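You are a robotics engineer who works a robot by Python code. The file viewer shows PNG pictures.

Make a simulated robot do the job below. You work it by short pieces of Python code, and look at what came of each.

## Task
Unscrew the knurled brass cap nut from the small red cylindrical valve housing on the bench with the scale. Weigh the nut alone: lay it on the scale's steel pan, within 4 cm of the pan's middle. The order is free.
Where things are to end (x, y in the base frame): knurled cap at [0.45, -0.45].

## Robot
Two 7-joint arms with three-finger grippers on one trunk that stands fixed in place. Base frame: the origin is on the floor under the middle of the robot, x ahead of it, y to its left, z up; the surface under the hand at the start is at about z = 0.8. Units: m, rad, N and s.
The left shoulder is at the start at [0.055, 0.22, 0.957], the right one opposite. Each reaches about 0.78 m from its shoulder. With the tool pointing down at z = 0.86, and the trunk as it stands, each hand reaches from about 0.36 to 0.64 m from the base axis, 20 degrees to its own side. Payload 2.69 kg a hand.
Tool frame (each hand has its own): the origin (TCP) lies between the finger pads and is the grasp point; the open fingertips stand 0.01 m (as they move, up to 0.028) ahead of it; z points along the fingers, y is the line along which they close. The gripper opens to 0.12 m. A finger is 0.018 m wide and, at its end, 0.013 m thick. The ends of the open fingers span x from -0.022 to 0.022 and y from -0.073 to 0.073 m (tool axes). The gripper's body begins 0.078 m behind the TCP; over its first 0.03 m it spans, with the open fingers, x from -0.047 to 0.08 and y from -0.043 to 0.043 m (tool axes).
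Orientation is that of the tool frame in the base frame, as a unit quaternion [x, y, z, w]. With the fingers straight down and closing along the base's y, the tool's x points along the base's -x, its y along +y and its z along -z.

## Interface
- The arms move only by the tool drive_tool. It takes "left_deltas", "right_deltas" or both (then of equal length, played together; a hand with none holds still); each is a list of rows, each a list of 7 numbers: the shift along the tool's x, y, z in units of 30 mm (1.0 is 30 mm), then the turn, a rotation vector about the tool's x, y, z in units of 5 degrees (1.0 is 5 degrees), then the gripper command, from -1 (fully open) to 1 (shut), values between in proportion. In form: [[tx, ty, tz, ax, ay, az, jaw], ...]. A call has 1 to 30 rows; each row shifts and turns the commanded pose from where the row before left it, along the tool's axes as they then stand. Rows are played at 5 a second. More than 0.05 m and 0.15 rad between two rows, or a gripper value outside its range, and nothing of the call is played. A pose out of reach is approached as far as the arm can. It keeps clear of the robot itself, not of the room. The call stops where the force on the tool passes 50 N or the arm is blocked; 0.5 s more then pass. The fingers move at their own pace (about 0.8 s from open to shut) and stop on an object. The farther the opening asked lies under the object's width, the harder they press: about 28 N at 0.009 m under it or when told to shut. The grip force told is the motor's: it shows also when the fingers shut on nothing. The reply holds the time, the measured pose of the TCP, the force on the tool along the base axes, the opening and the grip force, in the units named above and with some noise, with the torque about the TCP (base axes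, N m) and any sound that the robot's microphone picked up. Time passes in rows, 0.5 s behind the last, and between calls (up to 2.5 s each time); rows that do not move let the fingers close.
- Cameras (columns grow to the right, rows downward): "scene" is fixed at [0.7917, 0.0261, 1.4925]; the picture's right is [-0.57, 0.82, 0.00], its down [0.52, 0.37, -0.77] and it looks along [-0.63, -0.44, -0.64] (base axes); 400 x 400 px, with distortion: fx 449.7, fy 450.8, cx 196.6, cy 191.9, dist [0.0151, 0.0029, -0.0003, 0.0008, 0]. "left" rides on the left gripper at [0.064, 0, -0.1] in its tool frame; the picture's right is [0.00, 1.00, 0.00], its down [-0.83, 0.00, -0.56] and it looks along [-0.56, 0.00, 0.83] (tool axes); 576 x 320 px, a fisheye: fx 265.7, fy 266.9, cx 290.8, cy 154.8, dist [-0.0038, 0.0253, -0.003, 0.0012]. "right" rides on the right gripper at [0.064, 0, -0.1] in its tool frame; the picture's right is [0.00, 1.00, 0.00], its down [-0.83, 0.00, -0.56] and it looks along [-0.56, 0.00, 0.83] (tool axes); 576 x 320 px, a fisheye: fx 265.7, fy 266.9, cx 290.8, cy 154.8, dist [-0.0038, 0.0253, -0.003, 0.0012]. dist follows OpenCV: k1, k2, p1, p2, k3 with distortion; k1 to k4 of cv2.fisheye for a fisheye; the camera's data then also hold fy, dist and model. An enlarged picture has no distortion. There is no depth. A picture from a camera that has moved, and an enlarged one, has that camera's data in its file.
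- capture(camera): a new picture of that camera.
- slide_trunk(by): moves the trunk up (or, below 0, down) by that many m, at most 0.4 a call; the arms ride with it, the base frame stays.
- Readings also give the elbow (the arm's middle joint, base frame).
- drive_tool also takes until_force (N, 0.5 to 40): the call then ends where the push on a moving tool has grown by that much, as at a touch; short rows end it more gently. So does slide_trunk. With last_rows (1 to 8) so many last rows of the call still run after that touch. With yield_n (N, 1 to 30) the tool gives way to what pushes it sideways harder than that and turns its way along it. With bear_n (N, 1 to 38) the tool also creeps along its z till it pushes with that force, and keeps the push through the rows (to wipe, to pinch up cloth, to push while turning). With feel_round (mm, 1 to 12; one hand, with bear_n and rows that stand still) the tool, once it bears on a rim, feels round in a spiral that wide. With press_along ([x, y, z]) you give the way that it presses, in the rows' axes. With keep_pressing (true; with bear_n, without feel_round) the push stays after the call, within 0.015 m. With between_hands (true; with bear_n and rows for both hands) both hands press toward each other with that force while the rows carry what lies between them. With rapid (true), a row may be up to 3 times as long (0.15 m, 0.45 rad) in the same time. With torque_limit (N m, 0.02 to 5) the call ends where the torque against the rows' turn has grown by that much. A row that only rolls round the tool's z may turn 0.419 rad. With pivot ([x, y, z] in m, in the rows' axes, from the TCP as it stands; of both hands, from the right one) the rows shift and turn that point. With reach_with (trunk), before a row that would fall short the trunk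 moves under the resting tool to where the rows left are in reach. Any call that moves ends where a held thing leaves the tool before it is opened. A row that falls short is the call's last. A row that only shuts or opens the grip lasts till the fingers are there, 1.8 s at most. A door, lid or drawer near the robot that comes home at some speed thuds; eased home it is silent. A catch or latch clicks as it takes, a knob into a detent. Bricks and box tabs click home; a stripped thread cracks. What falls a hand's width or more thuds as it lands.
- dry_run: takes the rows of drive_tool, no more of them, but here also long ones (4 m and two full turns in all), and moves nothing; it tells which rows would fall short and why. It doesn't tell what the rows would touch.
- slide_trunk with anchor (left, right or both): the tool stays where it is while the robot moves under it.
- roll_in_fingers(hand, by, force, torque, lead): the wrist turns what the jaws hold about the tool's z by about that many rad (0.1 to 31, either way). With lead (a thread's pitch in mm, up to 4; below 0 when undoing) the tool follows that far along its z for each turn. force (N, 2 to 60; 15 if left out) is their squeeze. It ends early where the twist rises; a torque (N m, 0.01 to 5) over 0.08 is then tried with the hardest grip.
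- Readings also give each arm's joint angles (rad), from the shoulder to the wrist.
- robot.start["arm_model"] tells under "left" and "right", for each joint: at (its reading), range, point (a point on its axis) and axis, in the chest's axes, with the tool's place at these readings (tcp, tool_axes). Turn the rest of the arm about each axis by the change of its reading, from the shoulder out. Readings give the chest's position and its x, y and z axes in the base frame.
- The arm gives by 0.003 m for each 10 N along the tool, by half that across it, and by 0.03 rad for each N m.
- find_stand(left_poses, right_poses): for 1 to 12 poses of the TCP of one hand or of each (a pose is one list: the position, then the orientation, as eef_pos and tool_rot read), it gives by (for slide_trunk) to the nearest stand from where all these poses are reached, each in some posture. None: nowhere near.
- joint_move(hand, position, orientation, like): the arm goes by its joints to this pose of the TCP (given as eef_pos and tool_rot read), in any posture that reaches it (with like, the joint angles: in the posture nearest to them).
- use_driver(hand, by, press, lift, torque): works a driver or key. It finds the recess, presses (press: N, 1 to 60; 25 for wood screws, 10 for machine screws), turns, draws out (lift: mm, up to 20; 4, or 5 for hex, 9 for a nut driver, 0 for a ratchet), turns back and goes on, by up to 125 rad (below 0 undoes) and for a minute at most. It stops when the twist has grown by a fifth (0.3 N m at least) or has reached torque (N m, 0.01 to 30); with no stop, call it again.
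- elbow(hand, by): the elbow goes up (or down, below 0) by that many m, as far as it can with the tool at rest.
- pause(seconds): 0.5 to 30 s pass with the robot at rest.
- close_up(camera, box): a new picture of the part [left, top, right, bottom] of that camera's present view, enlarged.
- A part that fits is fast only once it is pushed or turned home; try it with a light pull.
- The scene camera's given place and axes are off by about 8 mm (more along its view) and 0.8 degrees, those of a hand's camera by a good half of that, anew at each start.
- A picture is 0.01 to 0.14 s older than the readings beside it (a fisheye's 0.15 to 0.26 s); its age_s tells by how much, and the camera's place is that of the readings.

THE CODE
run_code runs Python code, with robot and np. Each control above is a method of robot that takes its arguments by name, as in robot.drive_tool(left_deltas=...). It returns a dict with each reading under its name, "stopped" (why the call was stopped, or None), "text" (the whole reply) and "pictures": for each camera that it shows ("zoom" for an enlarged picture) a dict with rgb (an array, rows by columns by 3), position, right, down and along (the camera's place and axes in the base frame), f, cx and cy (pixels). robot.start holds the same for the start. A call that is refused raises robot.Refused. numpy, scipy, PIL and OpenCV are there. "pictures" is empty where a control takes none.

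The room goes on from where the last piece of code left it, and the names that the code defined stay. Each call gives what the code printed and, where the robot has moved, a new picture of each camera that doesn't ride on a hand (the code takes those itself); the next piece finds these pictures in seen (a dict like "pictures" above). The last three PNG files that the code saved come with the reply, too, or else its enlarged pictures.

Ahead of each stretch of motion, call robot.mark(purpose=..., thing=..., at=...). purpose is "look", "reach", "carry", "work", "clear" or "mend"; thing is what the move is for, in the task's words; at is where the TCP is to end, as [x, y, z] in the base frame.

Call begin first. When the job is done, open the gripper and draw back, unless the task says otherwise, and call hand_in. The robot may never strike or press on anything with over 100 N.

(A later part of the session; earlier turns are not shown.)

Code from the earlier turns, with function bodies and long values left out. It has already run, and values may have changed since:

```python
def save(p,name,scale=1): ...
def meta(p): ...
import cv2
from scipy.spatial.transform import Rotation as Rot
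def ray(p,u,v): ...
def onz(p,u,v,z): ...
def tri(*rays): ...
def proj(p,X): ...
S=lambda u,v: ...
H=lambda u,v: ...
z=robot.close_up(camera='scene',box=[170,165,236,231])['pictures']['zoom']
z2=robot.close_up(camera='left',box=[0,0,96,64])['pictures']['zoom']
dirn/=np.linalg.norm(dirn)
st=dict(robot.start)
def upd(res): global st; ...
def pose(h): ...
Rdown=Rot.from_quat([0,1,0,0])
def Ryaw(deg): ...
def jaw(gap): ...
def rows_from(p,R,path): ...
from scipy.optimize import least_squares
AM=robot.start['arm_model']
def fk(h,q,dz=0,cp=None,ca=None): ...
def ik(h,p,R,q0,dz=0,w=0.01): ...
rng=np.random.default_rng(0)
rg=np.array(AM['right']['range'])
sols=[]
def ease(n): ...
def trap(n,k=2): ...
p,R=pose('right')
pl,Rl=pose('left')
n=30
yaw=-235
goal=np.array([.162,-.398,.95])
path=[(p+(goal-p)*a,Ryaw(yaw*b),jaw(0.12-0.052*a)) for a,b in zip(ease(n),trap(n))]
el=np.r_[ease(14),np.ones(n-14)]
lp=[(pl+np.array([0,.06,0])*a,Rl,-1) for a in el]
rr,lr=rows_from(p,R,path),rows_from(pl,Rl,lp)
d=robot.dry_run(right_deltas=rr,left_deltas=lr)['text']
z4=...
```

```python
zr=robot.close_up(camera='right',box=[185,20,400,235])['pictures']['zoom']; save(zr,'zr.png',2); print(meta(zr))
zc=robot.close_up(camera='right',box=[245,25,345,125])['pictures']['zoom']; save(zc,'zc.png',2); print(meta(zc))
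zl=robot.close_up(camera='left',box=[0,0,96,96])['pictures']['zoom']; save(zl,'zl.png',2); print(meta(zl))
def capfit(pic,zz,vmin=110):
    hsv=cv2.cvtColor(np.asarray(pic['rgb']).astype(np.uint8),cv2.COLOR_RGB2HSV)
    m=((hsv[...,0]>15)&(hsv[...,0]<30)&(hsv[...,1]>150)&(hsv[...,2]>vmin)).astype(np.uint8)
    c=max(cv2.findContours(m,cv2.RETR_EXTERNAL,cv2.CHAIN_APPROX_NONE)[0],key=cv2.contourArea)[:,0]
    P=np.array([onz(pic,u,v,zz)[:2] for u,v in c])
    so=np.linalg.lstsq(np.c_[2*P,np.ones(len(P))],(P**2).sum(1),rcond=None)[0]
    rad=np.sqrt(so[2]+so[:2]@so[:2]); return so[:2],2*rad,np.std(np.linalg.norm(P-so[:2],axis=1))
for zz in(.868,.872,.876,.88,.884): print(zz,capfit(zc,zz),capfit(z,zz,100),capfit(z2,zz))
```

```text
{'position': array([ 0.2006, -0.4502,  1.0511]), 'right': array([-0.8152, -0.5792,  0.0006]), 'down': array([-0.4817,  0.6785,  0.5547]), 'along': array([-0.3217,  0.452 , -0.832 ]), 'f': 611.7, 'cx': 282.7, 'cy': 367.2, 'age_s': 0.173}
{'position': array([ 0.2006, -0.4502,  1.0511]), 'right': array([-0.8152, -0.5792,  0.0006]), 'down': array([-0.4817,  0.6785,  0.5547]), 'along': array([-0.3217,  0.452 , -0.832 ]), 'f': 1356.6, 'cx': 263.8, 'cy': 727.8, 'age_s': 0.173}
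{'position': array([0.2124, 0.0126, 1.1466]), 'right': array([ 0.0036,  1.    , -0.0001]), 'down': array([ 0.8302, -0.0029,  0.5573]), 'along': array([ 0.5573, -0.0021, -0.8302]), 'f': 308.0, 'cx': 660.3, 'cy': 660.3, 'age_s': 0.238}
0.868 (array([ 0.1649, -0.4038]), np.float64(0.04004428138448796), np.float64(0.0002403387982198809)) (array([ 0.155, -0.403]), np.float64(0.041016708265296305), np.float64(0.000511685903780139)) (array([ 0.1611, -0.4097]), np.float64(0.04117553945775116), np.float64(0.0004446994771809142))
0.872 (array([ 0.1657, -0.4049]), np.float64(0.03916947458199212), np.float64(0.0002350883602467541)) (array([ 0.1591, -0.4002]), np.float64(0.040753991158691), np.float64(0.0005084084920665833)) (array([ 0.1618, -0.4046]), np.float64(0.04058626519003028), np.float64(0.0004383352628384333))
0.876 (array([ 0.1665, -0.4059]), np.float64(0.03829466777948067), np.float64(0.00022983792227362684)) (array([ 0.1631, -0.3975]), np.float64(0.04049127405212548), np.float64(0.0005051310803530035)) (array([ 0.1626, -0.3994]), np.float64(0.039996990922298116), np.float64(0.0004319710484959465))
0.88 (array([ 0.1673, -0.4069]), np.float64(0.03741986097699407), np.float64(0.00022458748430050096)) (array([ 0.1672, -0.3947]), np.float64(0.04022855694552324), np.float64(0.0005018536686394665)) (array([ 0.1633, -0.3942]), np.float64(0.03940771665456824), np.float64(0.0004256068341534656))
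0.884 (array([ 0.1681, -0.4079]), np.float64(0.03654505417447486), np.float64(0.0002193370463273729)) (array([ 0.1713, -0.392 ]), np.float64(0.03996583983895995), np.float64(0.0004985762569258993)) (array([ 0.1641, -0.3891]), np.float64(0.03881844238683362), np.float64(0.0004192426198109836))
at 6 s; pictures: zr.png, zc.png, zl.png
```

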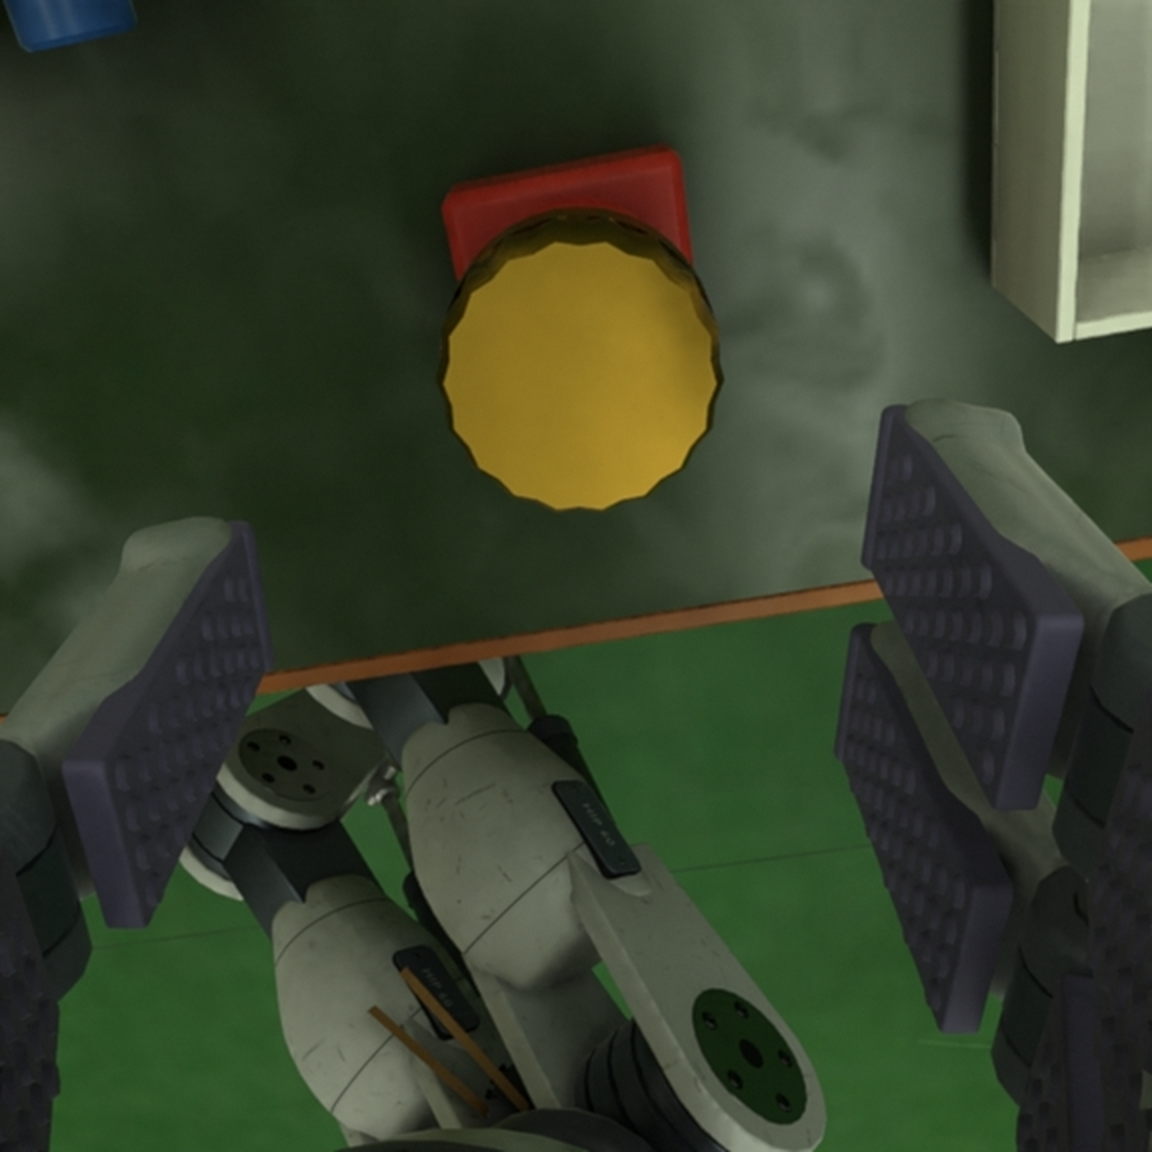

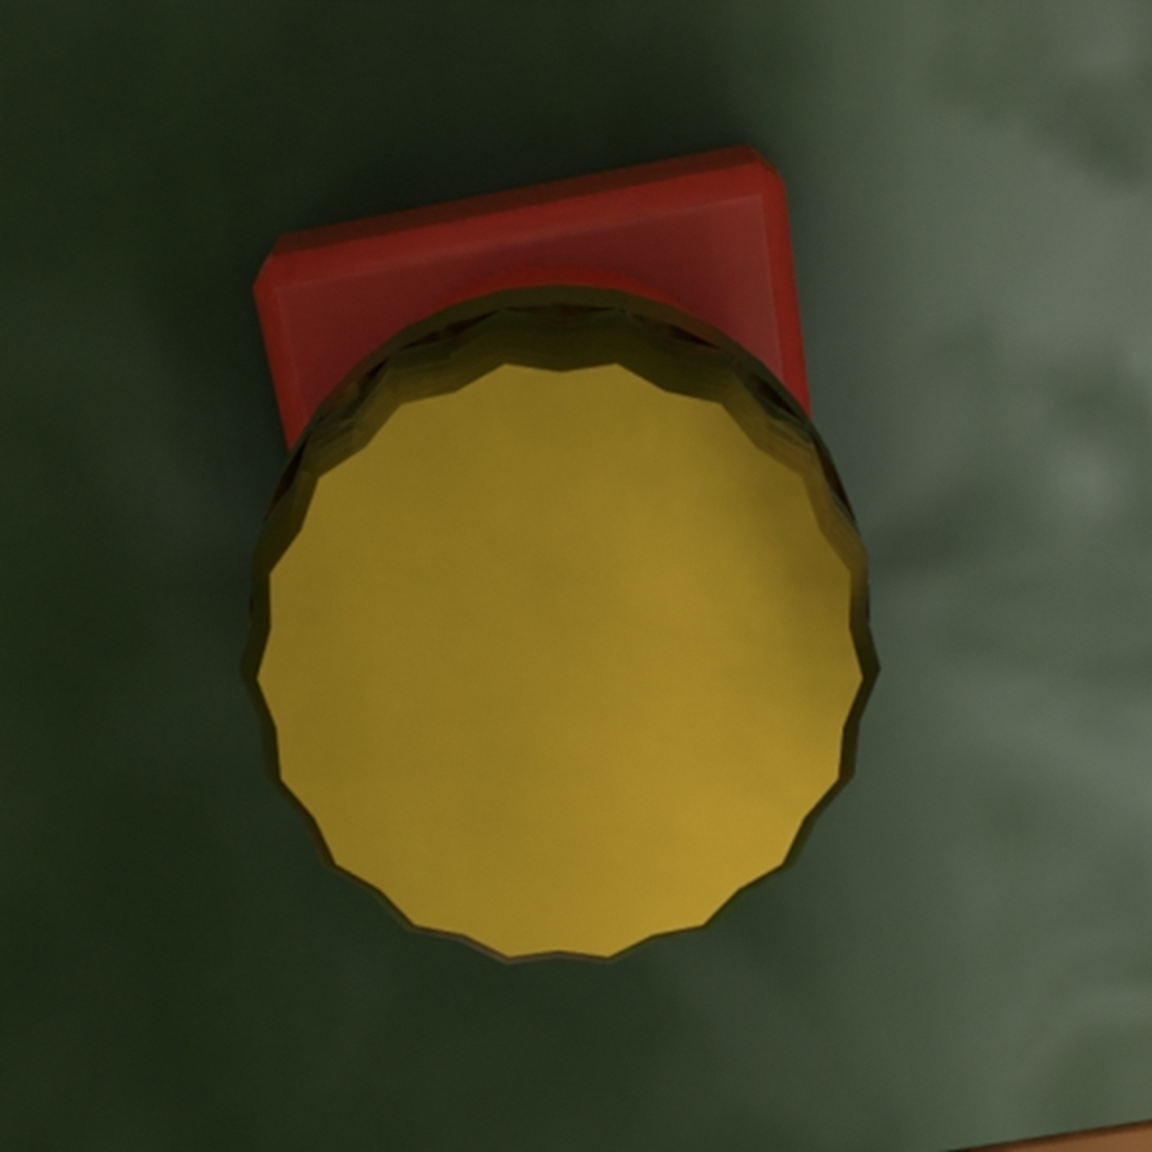

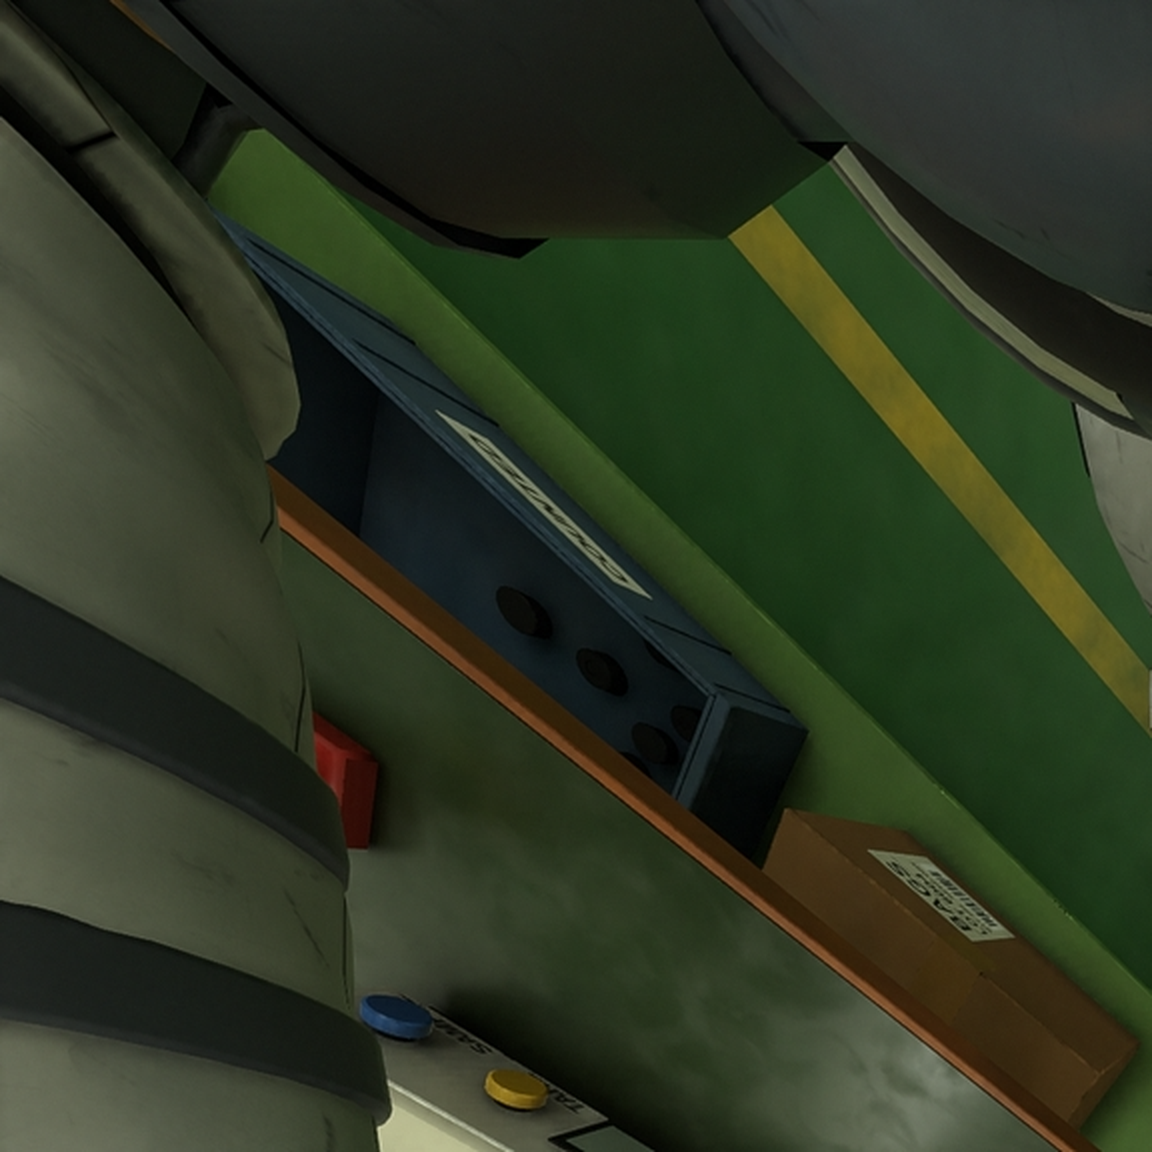

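```python
g=0.0674
c0=np.array([.064,0,-.1])
# nominal camera axes in tool frame from start data
Rc0=np.array([[0,1,0],[-.8305,0,-.557],[-.557,0,.8305]]); Rc0/=np.linalg.norm(Rc0,axis=1)[:,None]
obs=[(0,1,-1,0,(249,524)),(0,-1,-1,0,(272,668)),(0,1,-1,1,(103,765)),(0,-1,-1,1,(143,925)),
     (1,1,1,0,(884,408)),(1,-1,1,0,(862,560)),(1,1,1,1,(1040,617)),(1,-1,1,1,(998,808)),
     (-1,1,1,0,(852,627)),(-1,-1,1,0,(835,752)),(-1,1,1,1,(977,885)),(-1,-1,1,1,(944,1031))]
def camtool(x,pic):
    A=Rot.from_rotvec(x[3:6]).apply(Rc0); d=dict(pic); d.update(position=c0+x[:3],right=A[0],down=A[1],along=A[2]); return d
def f(x):
    cam=camtool(x,zr); e=[]
    for fi,sx,sy,root,uv in obs:
        X=[fi*x[8]+sx*x[9+root],sy*g/2,x[6+root]]
        e+=list((proj(cam,X)[0]-H(*uv))/1.5)
    return np.r_[e,x[:3]/.004,x[3:6]/np.radians(.45),(x[8]-.013)/.0005,(x[9]-.009)/.001]
so=least_squares(f,[0,0,0,0,0,0,.025,-.012,.013,.009,.009],x_scale=.001); xc=so.x
print(xc,np.degrees(xc[3:6]),so.fun.round(1)); print(np.sqrt(np.diag(np.linalg.inv(so.jac.T@so.jac))))
def fix(pic):
    A=np.array([pic['right'],pic['down'],pic['along']]); Rt=Rot.from_matrix(A.T@Rc0); pt=pic['position']-Rt.apply(c0)
    d=camtool(xc,pic)
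    for k in('right','down','along'): d[k]=Rt.apply(d[k])
    d['position']=pt+Rt.apply(d['position']); d['tcp']=pt; d['Rt']=Rt; return d
zcf=fix(zc); print(zcf['tcp'],zcf['Rt'].as_quat())
for zz in(.864,.868,.872,.876,.88): print(zz,capfit(zcf,zz))
p,R=pose('right')
print('tip outer in scene zoom',proj(z4,p+R.apply([[.009,-g/2-.013,xc[6]],[-.009,-g/2-.013,xc[6]]]))*2+.5)
```

```text
[-0.0052  0.0004 -0.     -0.0045  0.032   0.0005  0.0236 -0.0231  0.0123
  0.0085  0.0081] [-0.2606  1.8333  0.0274] [-1.8 -0.6 -2.5 -2.   1.8  0.1  1.5  1.6  0.9 -0.   1.   0.6 -1.  -0.2
 -1.3 -0.8  1.5 -1.4  1.3 -0.7 -0.6  1.5 -0.5  1.  -1.3  0.1 -0.  -0.6
  4.1  0.1 -1.5 -0.5]
[0.0005 0.0005 0.004  0.0032 0.0048 0.0029 0.0041 0.004  0.0001 0.0001
 0.0001]
[ 0.1636 -0.3983  0.9509] [ 0.8886 -0.4587  0.0011  0.0009]
0.864 (array([ 0.164 , -0.4046]), np.float64(0.04032978189120028), np.float64(0.0002478554159754063))
0.868 (array([ 0.1647, -0.4055]), np.float64(0.039467508837776125), np.float64(0.00024255613003027837))
0.872 (array([ 0.1654, -0.4064]), np.float64(0.03860523578432598), np.float64(0.00023725684408515012))
0.876 (array([ 0.1661, -0.4073]), np.float64(0.03774296273087602), np.float64(0.00023195755814002145))
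0.88 (array([ 0.1668, -0.4082]), np.float64(0.036880689677409685), np.float64(0.00022665827219489393))
tip outer in scene zoom [[390.577  452.0027]
 [455.4404 451.8377]]
at 6 s; pictures: none, as the robot has not moved
```

```python
cmd_p=np.array([.162,-.398,.95]); cmd_yaw=-235
G=cmd_p+[.0005,-.005,0]; G[2]=.879
for y0 in(-250,-265,-280):
    path=[(cmd_p+(G-cmd_p)*t,Ryaw(cmd_yaw+(y0-cmd_yaw)*t),-.1) for t in np.linspace(0,1,6)[1:]]+[(G,Ryaw(y0+15*k),-.1) for k in range(1,25)]
    print(y0,robot.dry_run(right_deltas=rows_from(cmd_p,Ryaw(cmd_yaw),path))['text'])
T=[]
for i in range(12):
    T.append(fix(robot.capture(camera='right')['pictures']['right'])['tcp'])
print(np.mean(T,0),np.std(T,0)); print(fk('right',st['right_joint angles'])[0])
```

```text
-250 right hand would fall short: row 27, 28, 29 (row 27: joint 1, 7 at its end (1 is at the shoulder); short by 0.002 m and 0.297 rad; another posture of the arm reaches the last pose; with reach_with the robot looks for a place from which the rows are in reach)
-265 right hand would fall short: row 28, 29 (row 28: joint 1, 7 at its end (1 is at the shoulder); short by 0.002 m and 0.297 rad; another posture of the arm reaches the last pose; with reach_with the robot looks for a place from which the rows are in reach)
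-280 right hand would fall short: row 29 (row 29: joint 1, 7 at its end (1 is at the shoulder); short by 0.002 m and 0.297 rad; another posture of the arm reaches the last pose; with reach_with the robot looks for a place from which the rows are in reach)
[ 0.1636 -0.3983  0.9509] [0. 0. 0.]
[ 0.1618 -0.3967  0.9508]
at 6 s; pictures: scene
```

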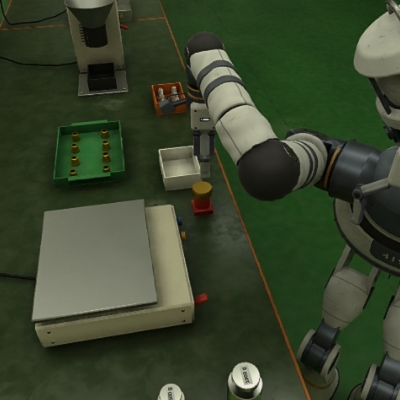

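```python
def go(goal,yaw,gap0,gap1,n,**kw):
    global cmd_p,cmd_yaw
    goal=np.array(goal,float)
    path=[(cmd_p+(goal-cmd_p)*a,Ryaw(cmd_yaw+(yaw-cmd_yaw)*b),jaw(gap0+(gap1-gap0)*a)) for a,b in zip(ease(n),trap(n))]
    res=upd(robot.drive_tool(right_deltas=rows_from(cmd_p,Ryaw(cmd_yaw),path),**kw))
    cmd_p,cmd_yaw=goal,yaw
    show(res); return res
def show(res): print('\n'.join(x for x in res['text'].split('\n') if not x.startswith(('left','chest','trunk'))))
robot.mark(purpose='reach',thing='knurled brass cap nut',at=G.tolist())
res=go(G,-275,.068,.068,9)
r2=robot.capture(camera='right')['pictures']['right']; save(r2,'r.png',2)
zc2=robot.close_up(camera='right',box=[185,30,400,245])['pictures']['zoom']; save(zc2,'zc.png',2)
z5=robot.close_up(camera='scene',box=[155,140,245,230])['pictures']['zoom']; save(z5,'z.png',2)
zf=fix(zc2); print(zf['tcp'])
for zz in(.86,.864,.868,.872): print(zz,capfit(zf,zz,90),capfit(zc2,zz,90))
```

```text
clock: 8.6
right_eef_pos: [0.1619, -0.4028, 0.8786]
right_tool_rot: [-0.676, 0.737, -0.001, 0.0]
right_wrist_force: [0.8, 0.2, -0.6]
right_torque: [-0.02, -0.04, 0.0]
right_finger_gap: 0.0674
right_gripper_force: 0.1
right_joint angles: [2.334, -0.157, -2.058, 2.407, 0.995, -1.7, 2.443]
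right_elbow: [0.3327, -0.2002, 1.0467]
right joints allow a turn about the tool's z of: [0.698, -5.76]
[ 0.1623 -0.404   0.8791]
0.86 (array([ 0.1635, -0.4013]), np.float64(0.0406712972676516), np.float64(0.00027184871719148365)) (array([ 0.1644, -0.4015]), np.float64(0.04174845713308919), np.float64(0.0002512441735345412))
0.864 (array([ 0.1633, -0.4033]), np.float64(0.03930853016286548), np.float64(0.00026273992268149437)) (array([ 0.1642, -0.4037]), np.float64(0.040349848853914384), np.float64(0.00024282728329887835))
0.868 (array([ 0.1631, -0.4053]), np.float64(0.03794576305809385), np.float64(0.00025363112817150394)) (array([ 0.1639, -0.4059]), np.float64(0.03895124057474605), np.float64(0.000234410393063214))
0.872 (array([ 0.1628, -0.4074]), np.float64(0.0365829959533019), np.float64(0.0002445223336615137)) (array([ 0.1636, -0.4082]), np.float64(0.03755263229557897), np.float64(0.00022599350282755093))
at 9 s; pictures: scene, r.png, zc.png, z.png
```

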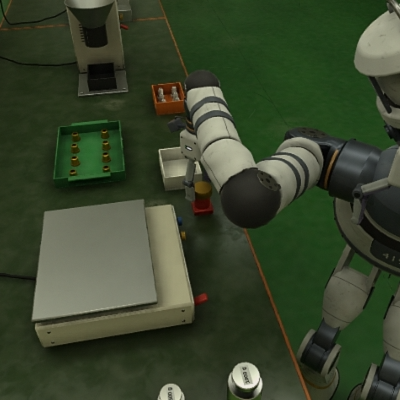

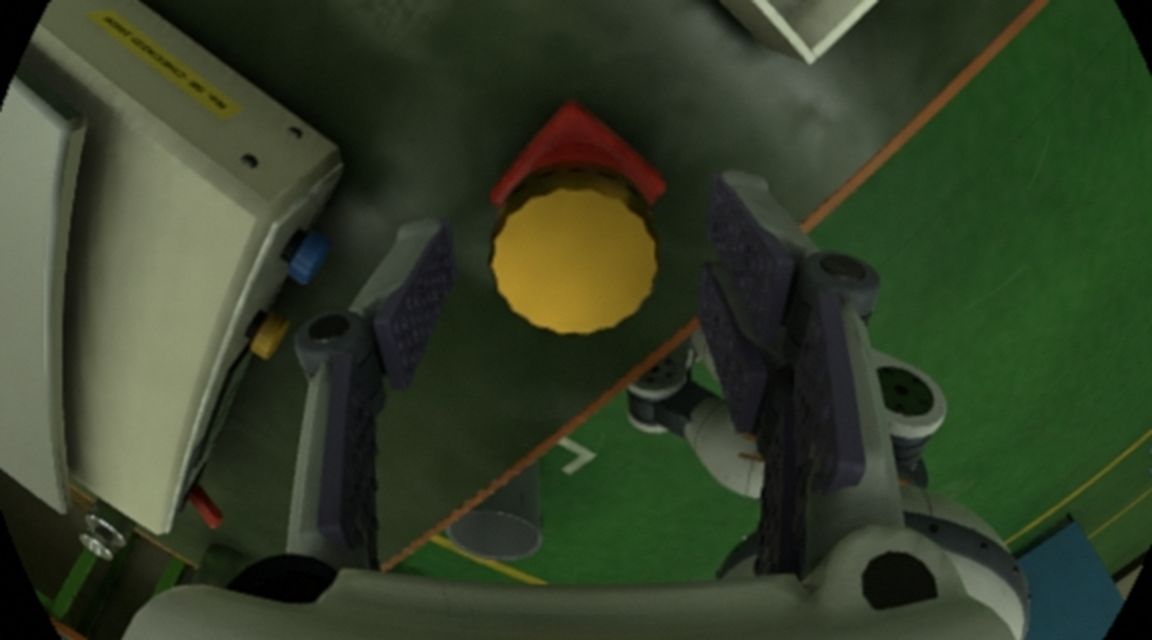

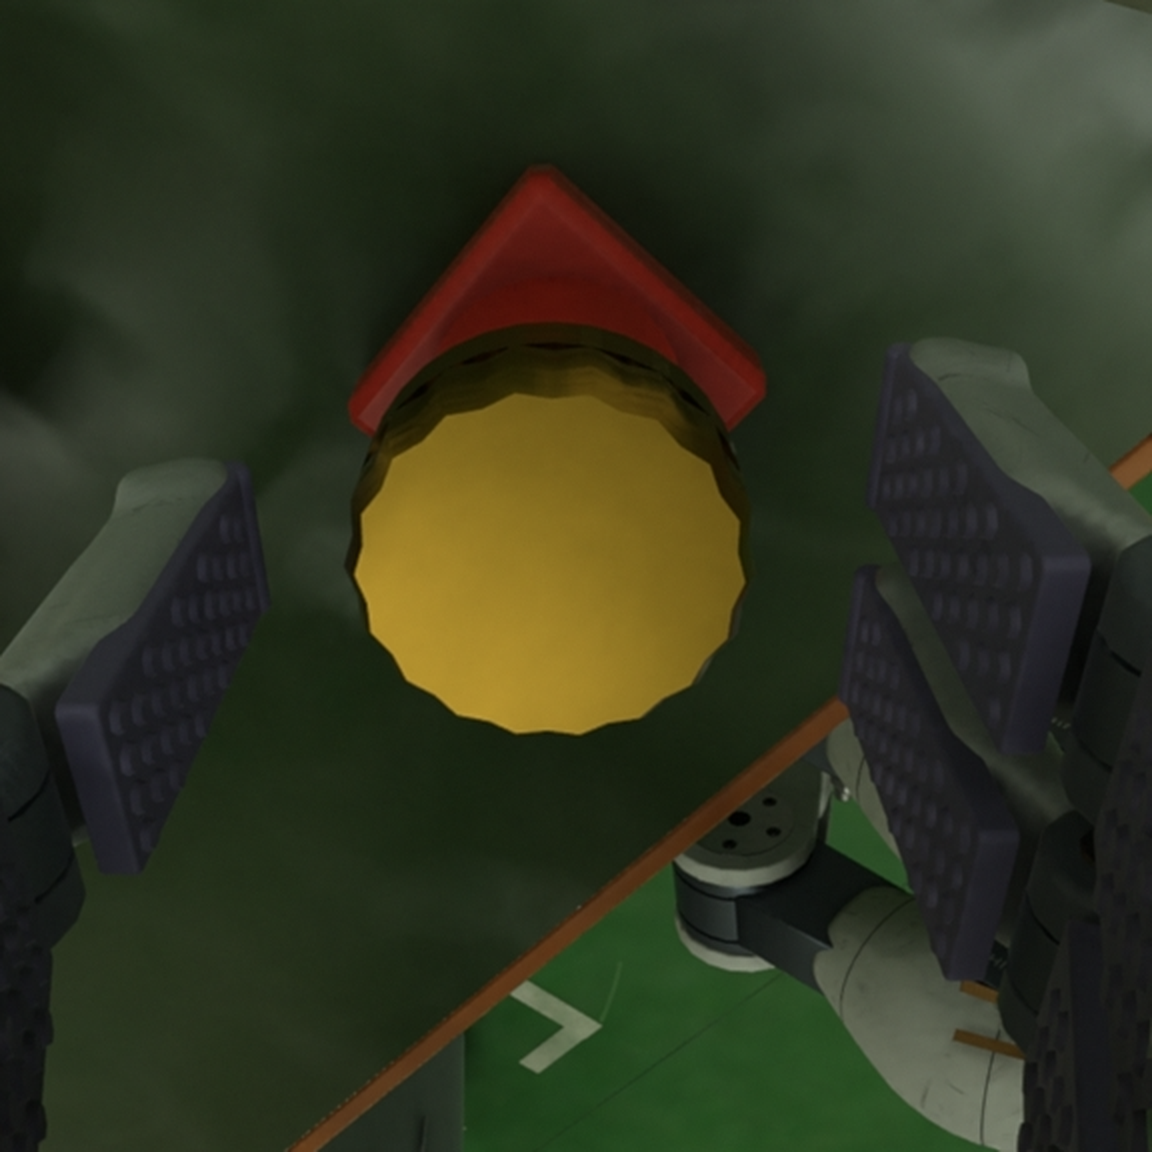

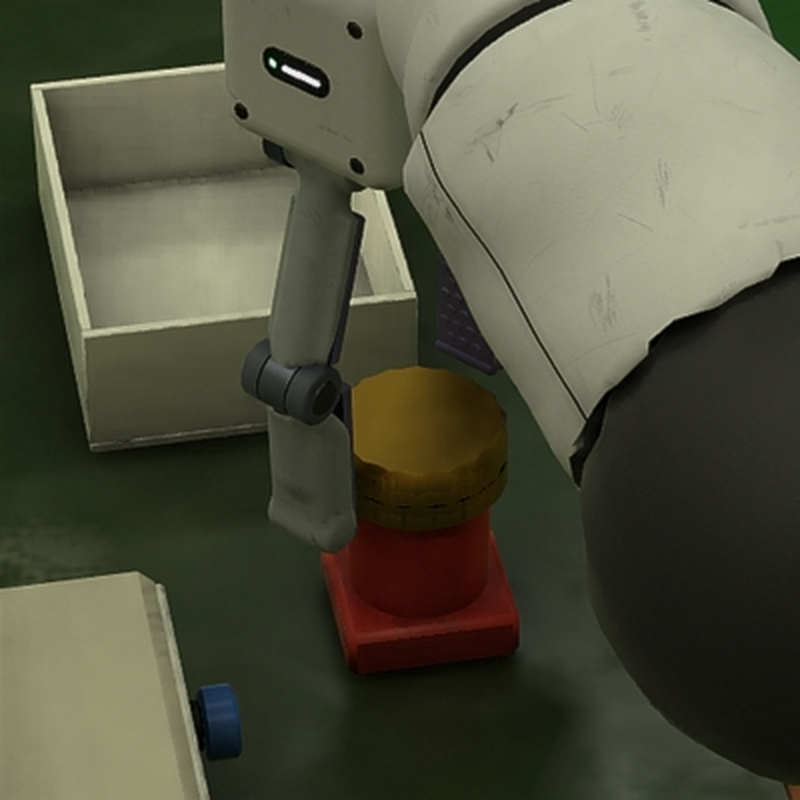

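```python
z6=robot.close_up(camera='scene',box=[170,160,230,220])['pictures']['zoom']; save(z6,'z.png',2)
tcp,Rt=zf['tcp'],zf['Rt']
P=tcp+Rt.apply([[-.0038,g/2,xc[6]],[-.0208,g/2,xc[6]],[.0085,-g/2-.011,xc[6]-.001],[-.0085,-g/2-.011,xc[6]-.001]])
pr=proj(z5,P)*2+.5; print(pr)
off=(np.array([[436,349],[490,375]])-pr[:2]).mean(0); print('offset px',off)
c_=capfit(z,.86,100)[0]; uv=proj(z5,np.r_[c_,.86])[0]; print(uv*2+.5)
ra=ray(z5,*(uv-off/2))
c2=np.r_[capfit(zf,.86,90)[0],.86]; d2=c2-zf['position']; d2/=np.linalg.norm(d2)
X,e=tri(ra,(zf['position'],d2)); print(X,e,'rel',X-tcp,'tool',Rt.inv().apply(X-tcp))
```

```text
[[491.852  413.0575]
 [545.0555 440.4365]
 [252.2606 545.5196]
 [305.6805 575.2133]]
offset px [-55.4538 -64.747 ]
[416.8657 419.8812]
[ 0.159  -0.3915  0.8519] [0.0071, 0.0071] rel [-0.0033  0.0125 -0.0272] tool [-0.0123  0.0044  0.0271]
at 9 s; pictures: z.png
```

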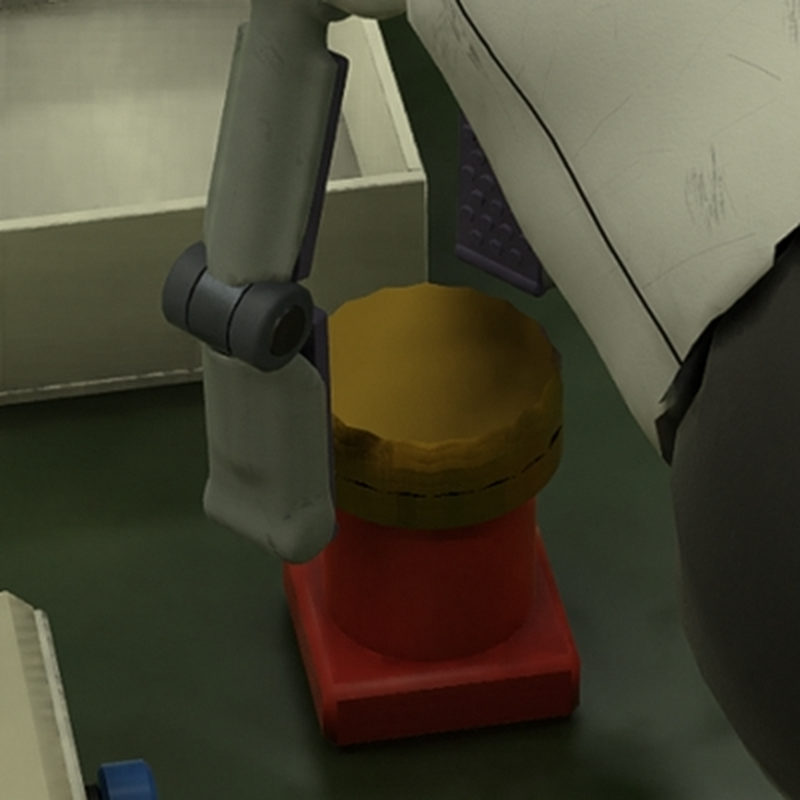

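```python
P=tcp+Rt.apply([[.0208,g/2,xc[6]],[.0038,g/2,xc[6]]])
pr=proj(z6,P)*2+.5; print(pr)
off=(np.array([[456,256],[538,296]])-pr).mean(0); print('offset px',off)
uv=proj(z6,np.r_[c_,.86])[0]; print(uv*2+.5)
for uvv in (uv,np.array(H(430,363))):
    ra=ray(z6,*(uvv-off/2))
    X,e=tri(ra,(zf['position'],d2)); print(X,e,'rel',X-tcp,'tool',Rt.inv().apply(X-tcp))
# cap height
top6=onz(z6,*H(430,363),.862)
for dz in(.015,.016,.017,.018,.019,.02): print(dz,proj(z6,top6+dirn*.0222-[0,0,dz])[0]*2+.5)
```

```text
[[425.2334 294.5852]
 [503.1719 334.6931]]
offset px [ 32.7974 -38.6392]
[425.9486 363.0718]
[ 0.1633 -0.4038  0.8649] [0.0, 0.0] rel [ 0.001   0.0002 -0.0142] tool [-0.0004 -0.0009  0.0142]
[ 0.163  -0.4035  0.8648] [0.0003, 0.0003] rel [ 0.0008  0.0006 -0.0144] tool [-0.0007 -0.0007  0.0144]
0.015 [428.4876 518.3121]
0.016 [428.4406 522.8996]
0.017 [428.3936 527.4812]
0.018 [428.3467 532.057 ]
0.019 [428.2999 536.6268]
0.02 [428.2531 541.1908]
at 9 s; pictures: none, as the robot has not moved
```

```python
G2=cmd_p+[.0008,.0003,-.002]
path=[(cmd_p+(G2-cmd_p)*.5,Ryaw(cmd_yaw),jaw(.058)),(G2,Ryaw(cmd_yaw),jaw(.05)),(G2,Ryaw(cmd_yaw),1),(G2,Ryaw(cmd_yaw),1)]
robot.mark(purpose='reach',thing='knurled brass cap nut',at=G2.tolist())
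res=upd(robot.drive_tool(right_deltas=rows_from(cmd_p,Ryaw(cmd_yaw),path))); cmd_p=G2; show(res)
zc3=robot.close_up(camera='right',box=[185,30,400,245])['pictures']['zoom']; save(zc3,'zc.png',2)
z7=robot.close_up(camera='scene',box=[170,160,230,220])['pictures']['zoom']; save(z7,'z.png',2)
```

```text
clock: 9.9
right_eef_pos: [0.1633, -0.4026, 0.878]
right_tool_rot: [-0.676, 0.737, -0.001, 0.0]
right_wrist_force: [-0.2, -0.8, 0.0]
right_mean force: [-0.23, -0.08, 0.23]
right_torque: [0.01, 0.0, -0.01]
right_finger_gap: 0.0443
right_gripper_force: 27.5
right_joint angles: [2.33, -0.161, -2.058, 2.41, 0.998, -1.7, 2.445]
right_elbow: [0.3322, -0.1951, 1.0485]
right joints allow a turn about the tool's z of: [0.698, -5.76]
at 10 s; pictures: scene, zc.png, z.png
```

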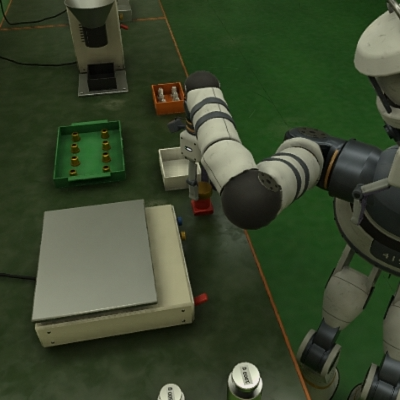

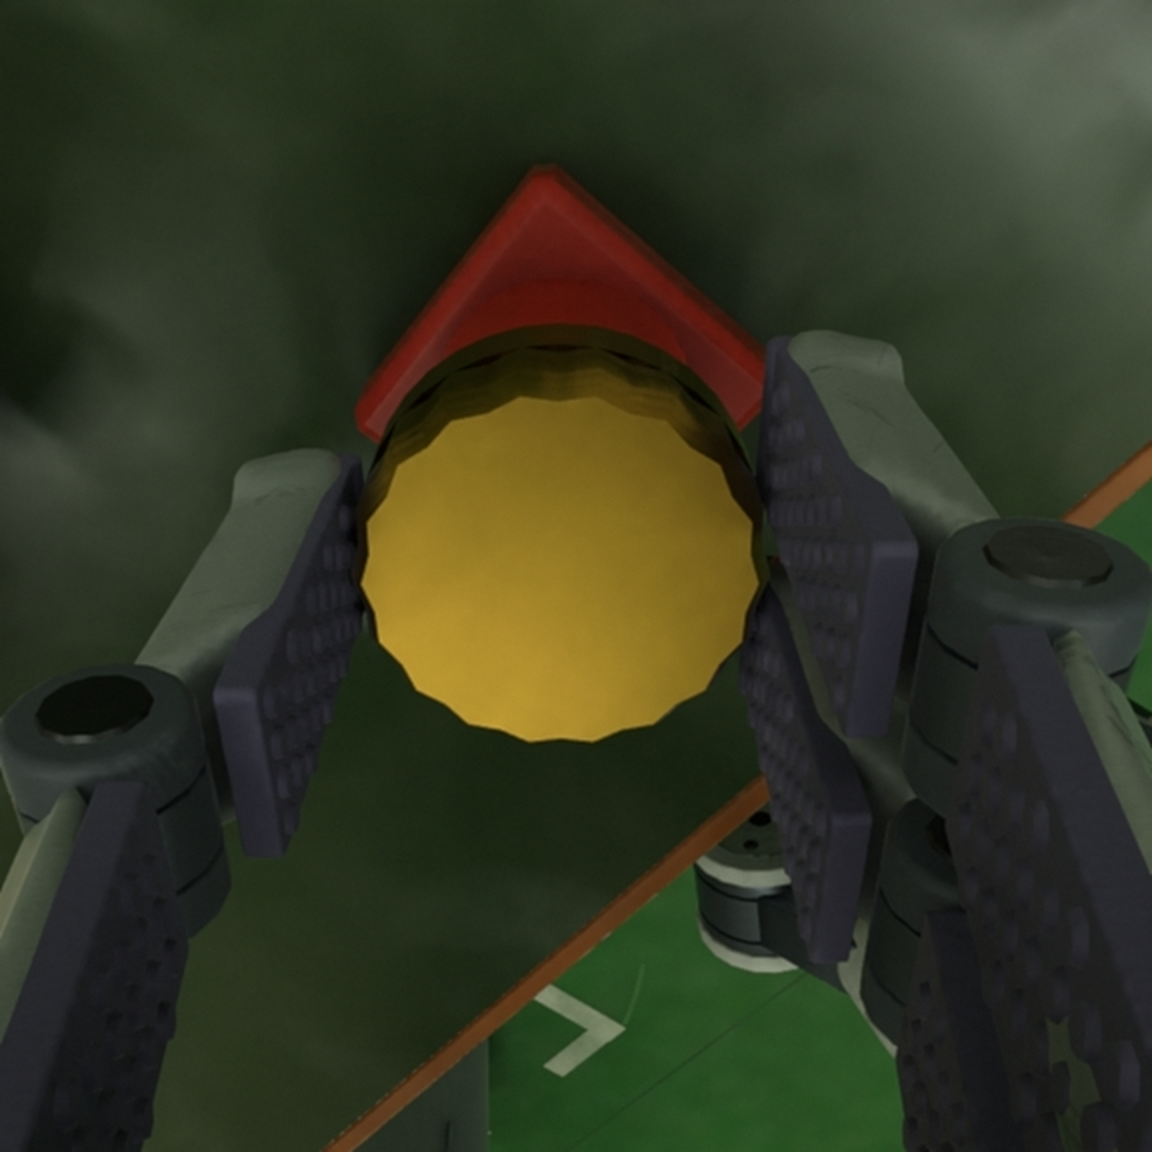

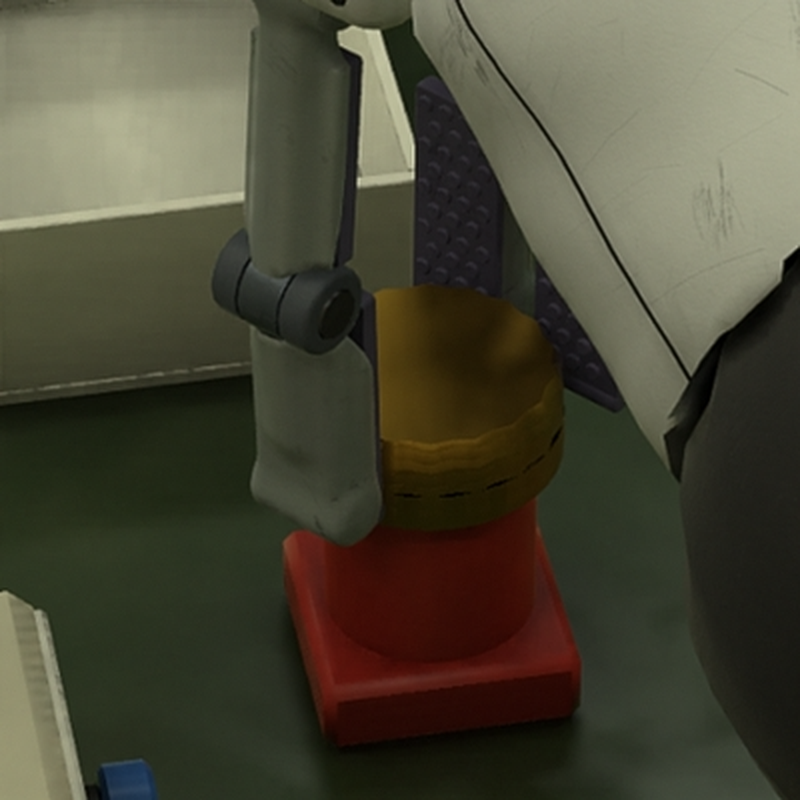

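```python
def turn(deg,n,rise=0,**kw):
    global cmd_p,cmd_yaw
    T=trap(n,1) if n>2 else np.linspace(0,1,n+1)[1:]
    path=[(cmd_p+[0,0,rise*t],Ryaw(cmd_yaw+deg*t),1) for t in T]
    res=upd(robot.drive_tool(right_deltas=rows_from(cmd_p,Ryaw(cmd_yaw),path),**kw))
    cmd_p=cmd_p+[0,0,rise]; cmd_yaw+=deg; show(res)
    print('yaw',(pose('right')[1]*Rdown.inv()).as_euler('xyz',degrees=True),'cmd',cmd_yaw,cmd_p); return res
def pics():
    a=robot.close_up(camera='right',box=[185,30,400,245])['pictures']['zoom']; save(a,'zc.png',1.5)
    b=robot.close_up(camera='scene',box=[170,160,230,220])['pictures']['zoom']; save(b,'z.png',2); return a,b
robot.mark(purpose='work',thing='knurled brass cap nut',at=cmd_p.tolist())
res=turn(15,5,0.0001,torque_limit=2.0)
a1,b1=pics()
```

```text
clock: 11.3
right_eef_pos: [0.1632, -0.4026, 0.8779]
right_tool_rot: [0.767, -0.642, 0.002, 0.0]
right_wrist_force: [-1.4, -0.5, 0.2]
right_torque: [0.0, 0.03, 0.0]
right_finger_gap: 0.0443
right_gripper_force: 28.0
right_joint angles: [2.388, -0.194, -2.014, 2.41, 0.983, -1.644, 2.224]
right_elbow: [0.3261, -0.1903, 1.0646]
right joints allow a turn about the tool's z of: [0.873, -5.585]
yaw [ -0.1471   0.1757 100.1393] cmd -260 [ 0.1633 -0.4027  0.8771]
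at 11 s; pictures: scene, zc.png, z.png
```

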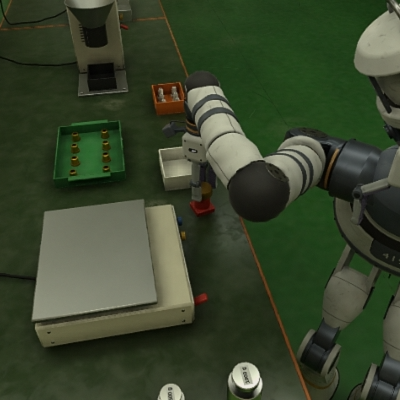

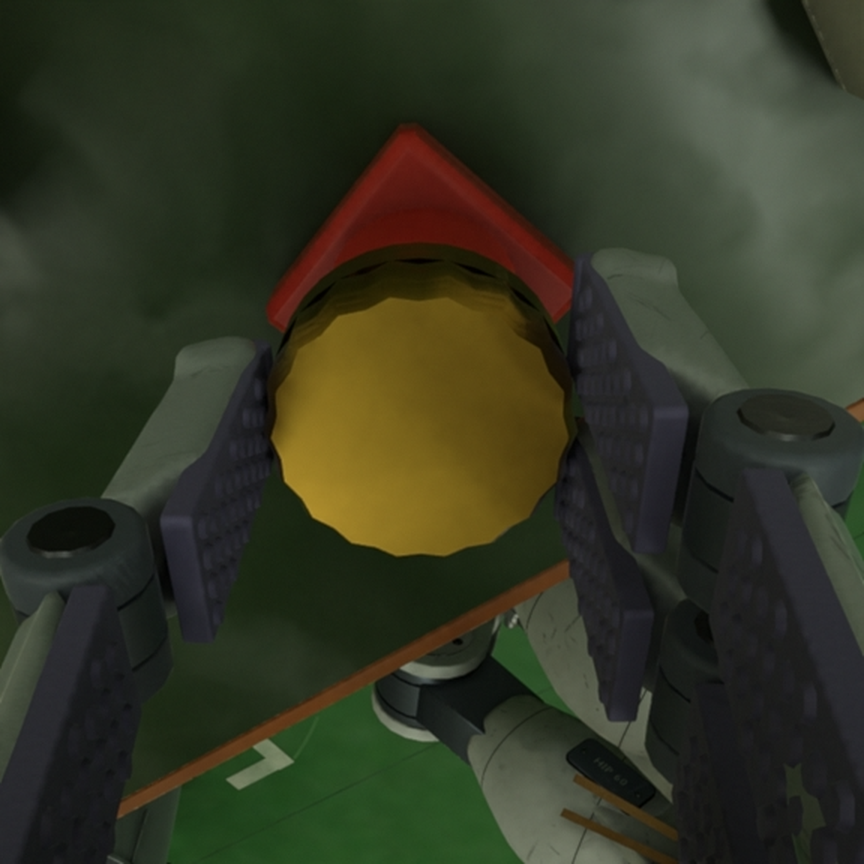

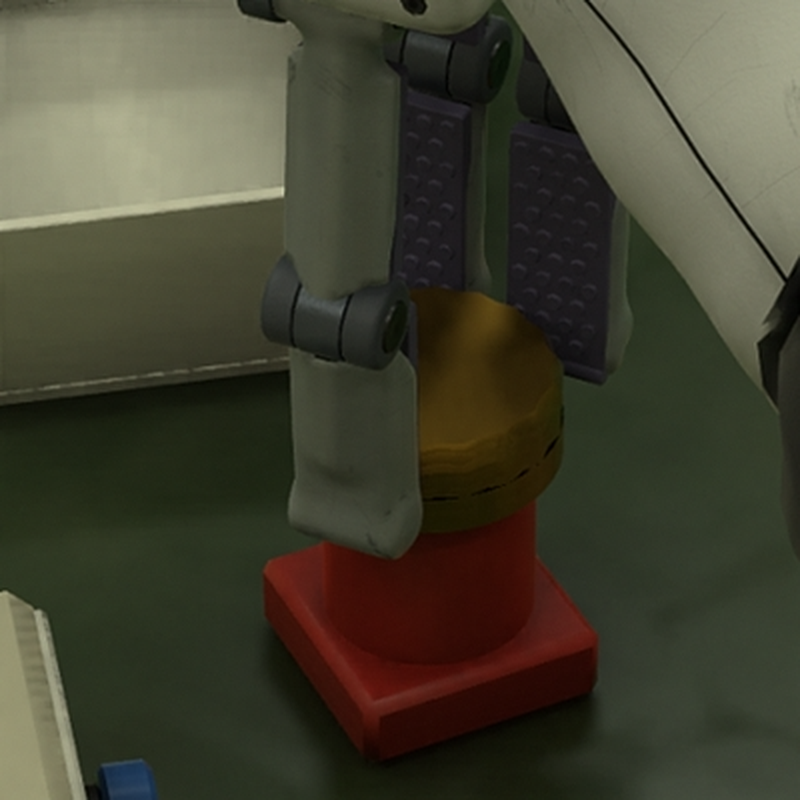

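```python
robot.mark(purpose='mend',thing='red valve housing',at=cmd_p.tolist())
res=turn(-15,3,-0.0001)
robot.mark(purpose='work',thing='knurled brass cap nut',at=cmd_p.tolist())
rows=[[0,0,0,0,0,0,1]]*5+[[0,0,0,0,0,-a/5,1] for a in(2,3,4,4,2)]
res=upd(robot.drive_tool(right_deltas=rows,bear_n=26,keep_pressing=True)); cmd_yaw+=15; show(res)
print('yaw',(pose('right')[1]*Rdown.inv()).as_euler('xyz',degrees=True))
a2,b2=pics()
```

```text
clock: 12.2
right_eef_pos: [0.1629, -0.403, 0.8785]
right_tool_rot: [-0.678, 0.735, -0.002, 0.0]
right_wrist_force: [0.8, -0.1, 2.8]
right_torque: [0.02, -0.01, 0.04]
right_finger_gap: 0.0443
right_gripper_force: 28.0
right_joint angles: [2.342, -0.169, -2.047, 2.41, 0.995, -1.686, 2.449]
right_elbow: [0.3317, -0.1954, 1.0516]
right joints allow a turn about the tool's z of: [0.698, -5.76]
yaw [-0.1685  0.1554 85.3797] cmd -275 [ 0.1633 -0.4027  0.877 ]
clock: 14.7
right_eef_pos: [0.1631, -0.4028, 0.876]
right_tool_rot: [0.765, -0.644, 0.0, 0.001]
right_wrist_force: [0.5, 0.3, 23.0]
right_still pressing with: 26
right_torque: [-0.02, 0.08, -0.11]
right_finger_gap: 0.0443
right_gripper_force: 27.8
right_joint angles: [2.393, -0.194, -2.0, 2.412, 0.986, -1.628, 2.234]
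right_elbow: [0.3243, -0.1909, 1.0645]
right joints allow a turn about the tool's z of: [0.873, -5.585]
yaw [ 0.0877  0.0738 99.8167]
at 15 s; pictures: scene, zc.png, z.png
```

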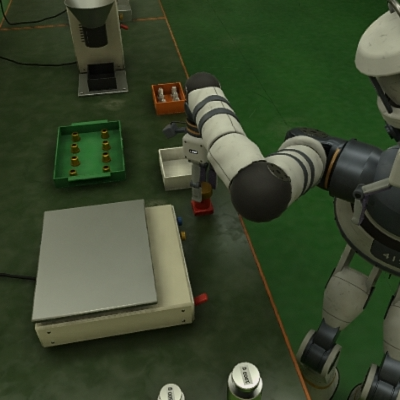

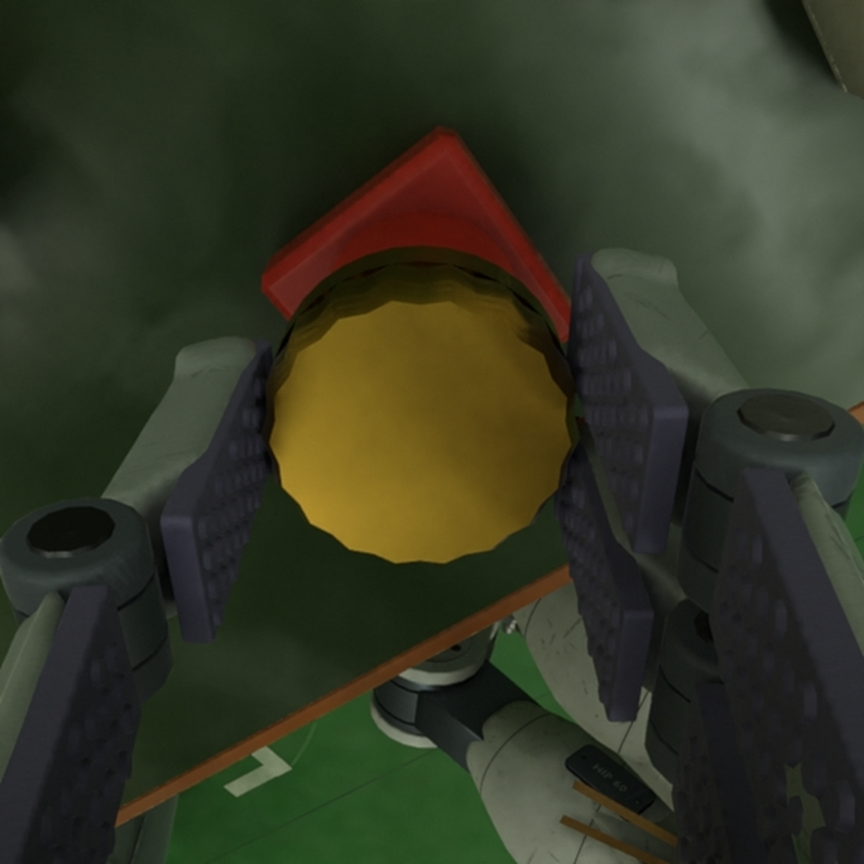

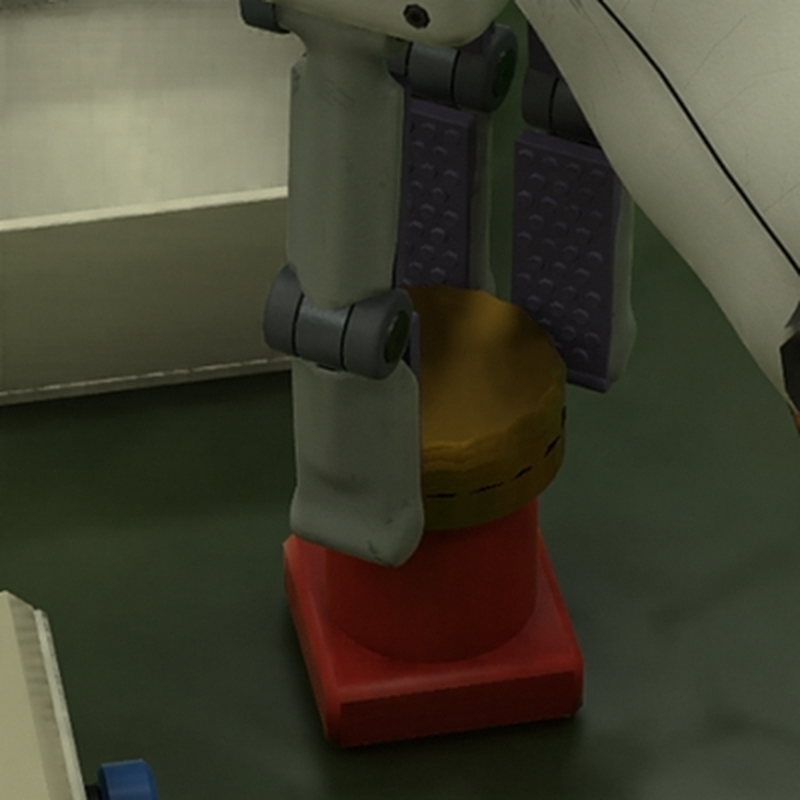

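```python
def pturn(deg,n,F,keep=True):
    global cmd_yaw
    A=np.diff(np.r_[0,trap(n,1)])*deg
    res=upd(robot.drive_tool(right_deltas=[[0,0,0,0,0,-float(a)/5,1] for a in A],bear_n=F,keep_pressing=keep)); cmd_yaw+=deg; show(res)
    print('yaw',(pose('right')[1]*Rdown.inv()).as_euler('xyz',degrees=True),cmd_yaw); return res
res=pturn(50,6,15)
a3,b3=pics()
```

```text
clock: 16.3
right_eef_pos: [0.163, -0.4028, 0.8765]
right_tool_rot: [0.966, -0.26, -0.001, 0.002]
right_wrist_force: [0.3, -0.1, 16.6]
right_still pressing with: 15
right_torque: [-0.05, -0.06, -0.02]
right_finger_gap: 0.0443
right_gripper_force: 27.5
right_joint angles: [2.595, -0.271, -1.854, 2.412, 0.913, -1.447, 1.492]
right_elbow: [0.2989, -0.1707, 1.1103]
right joints allow a turn about the tool's z of: [1.745, -4.712]
yaw [  0.251   -0.0511 149.8714] -210
at 16 s; pictures: scene, zc.png, z.png
```

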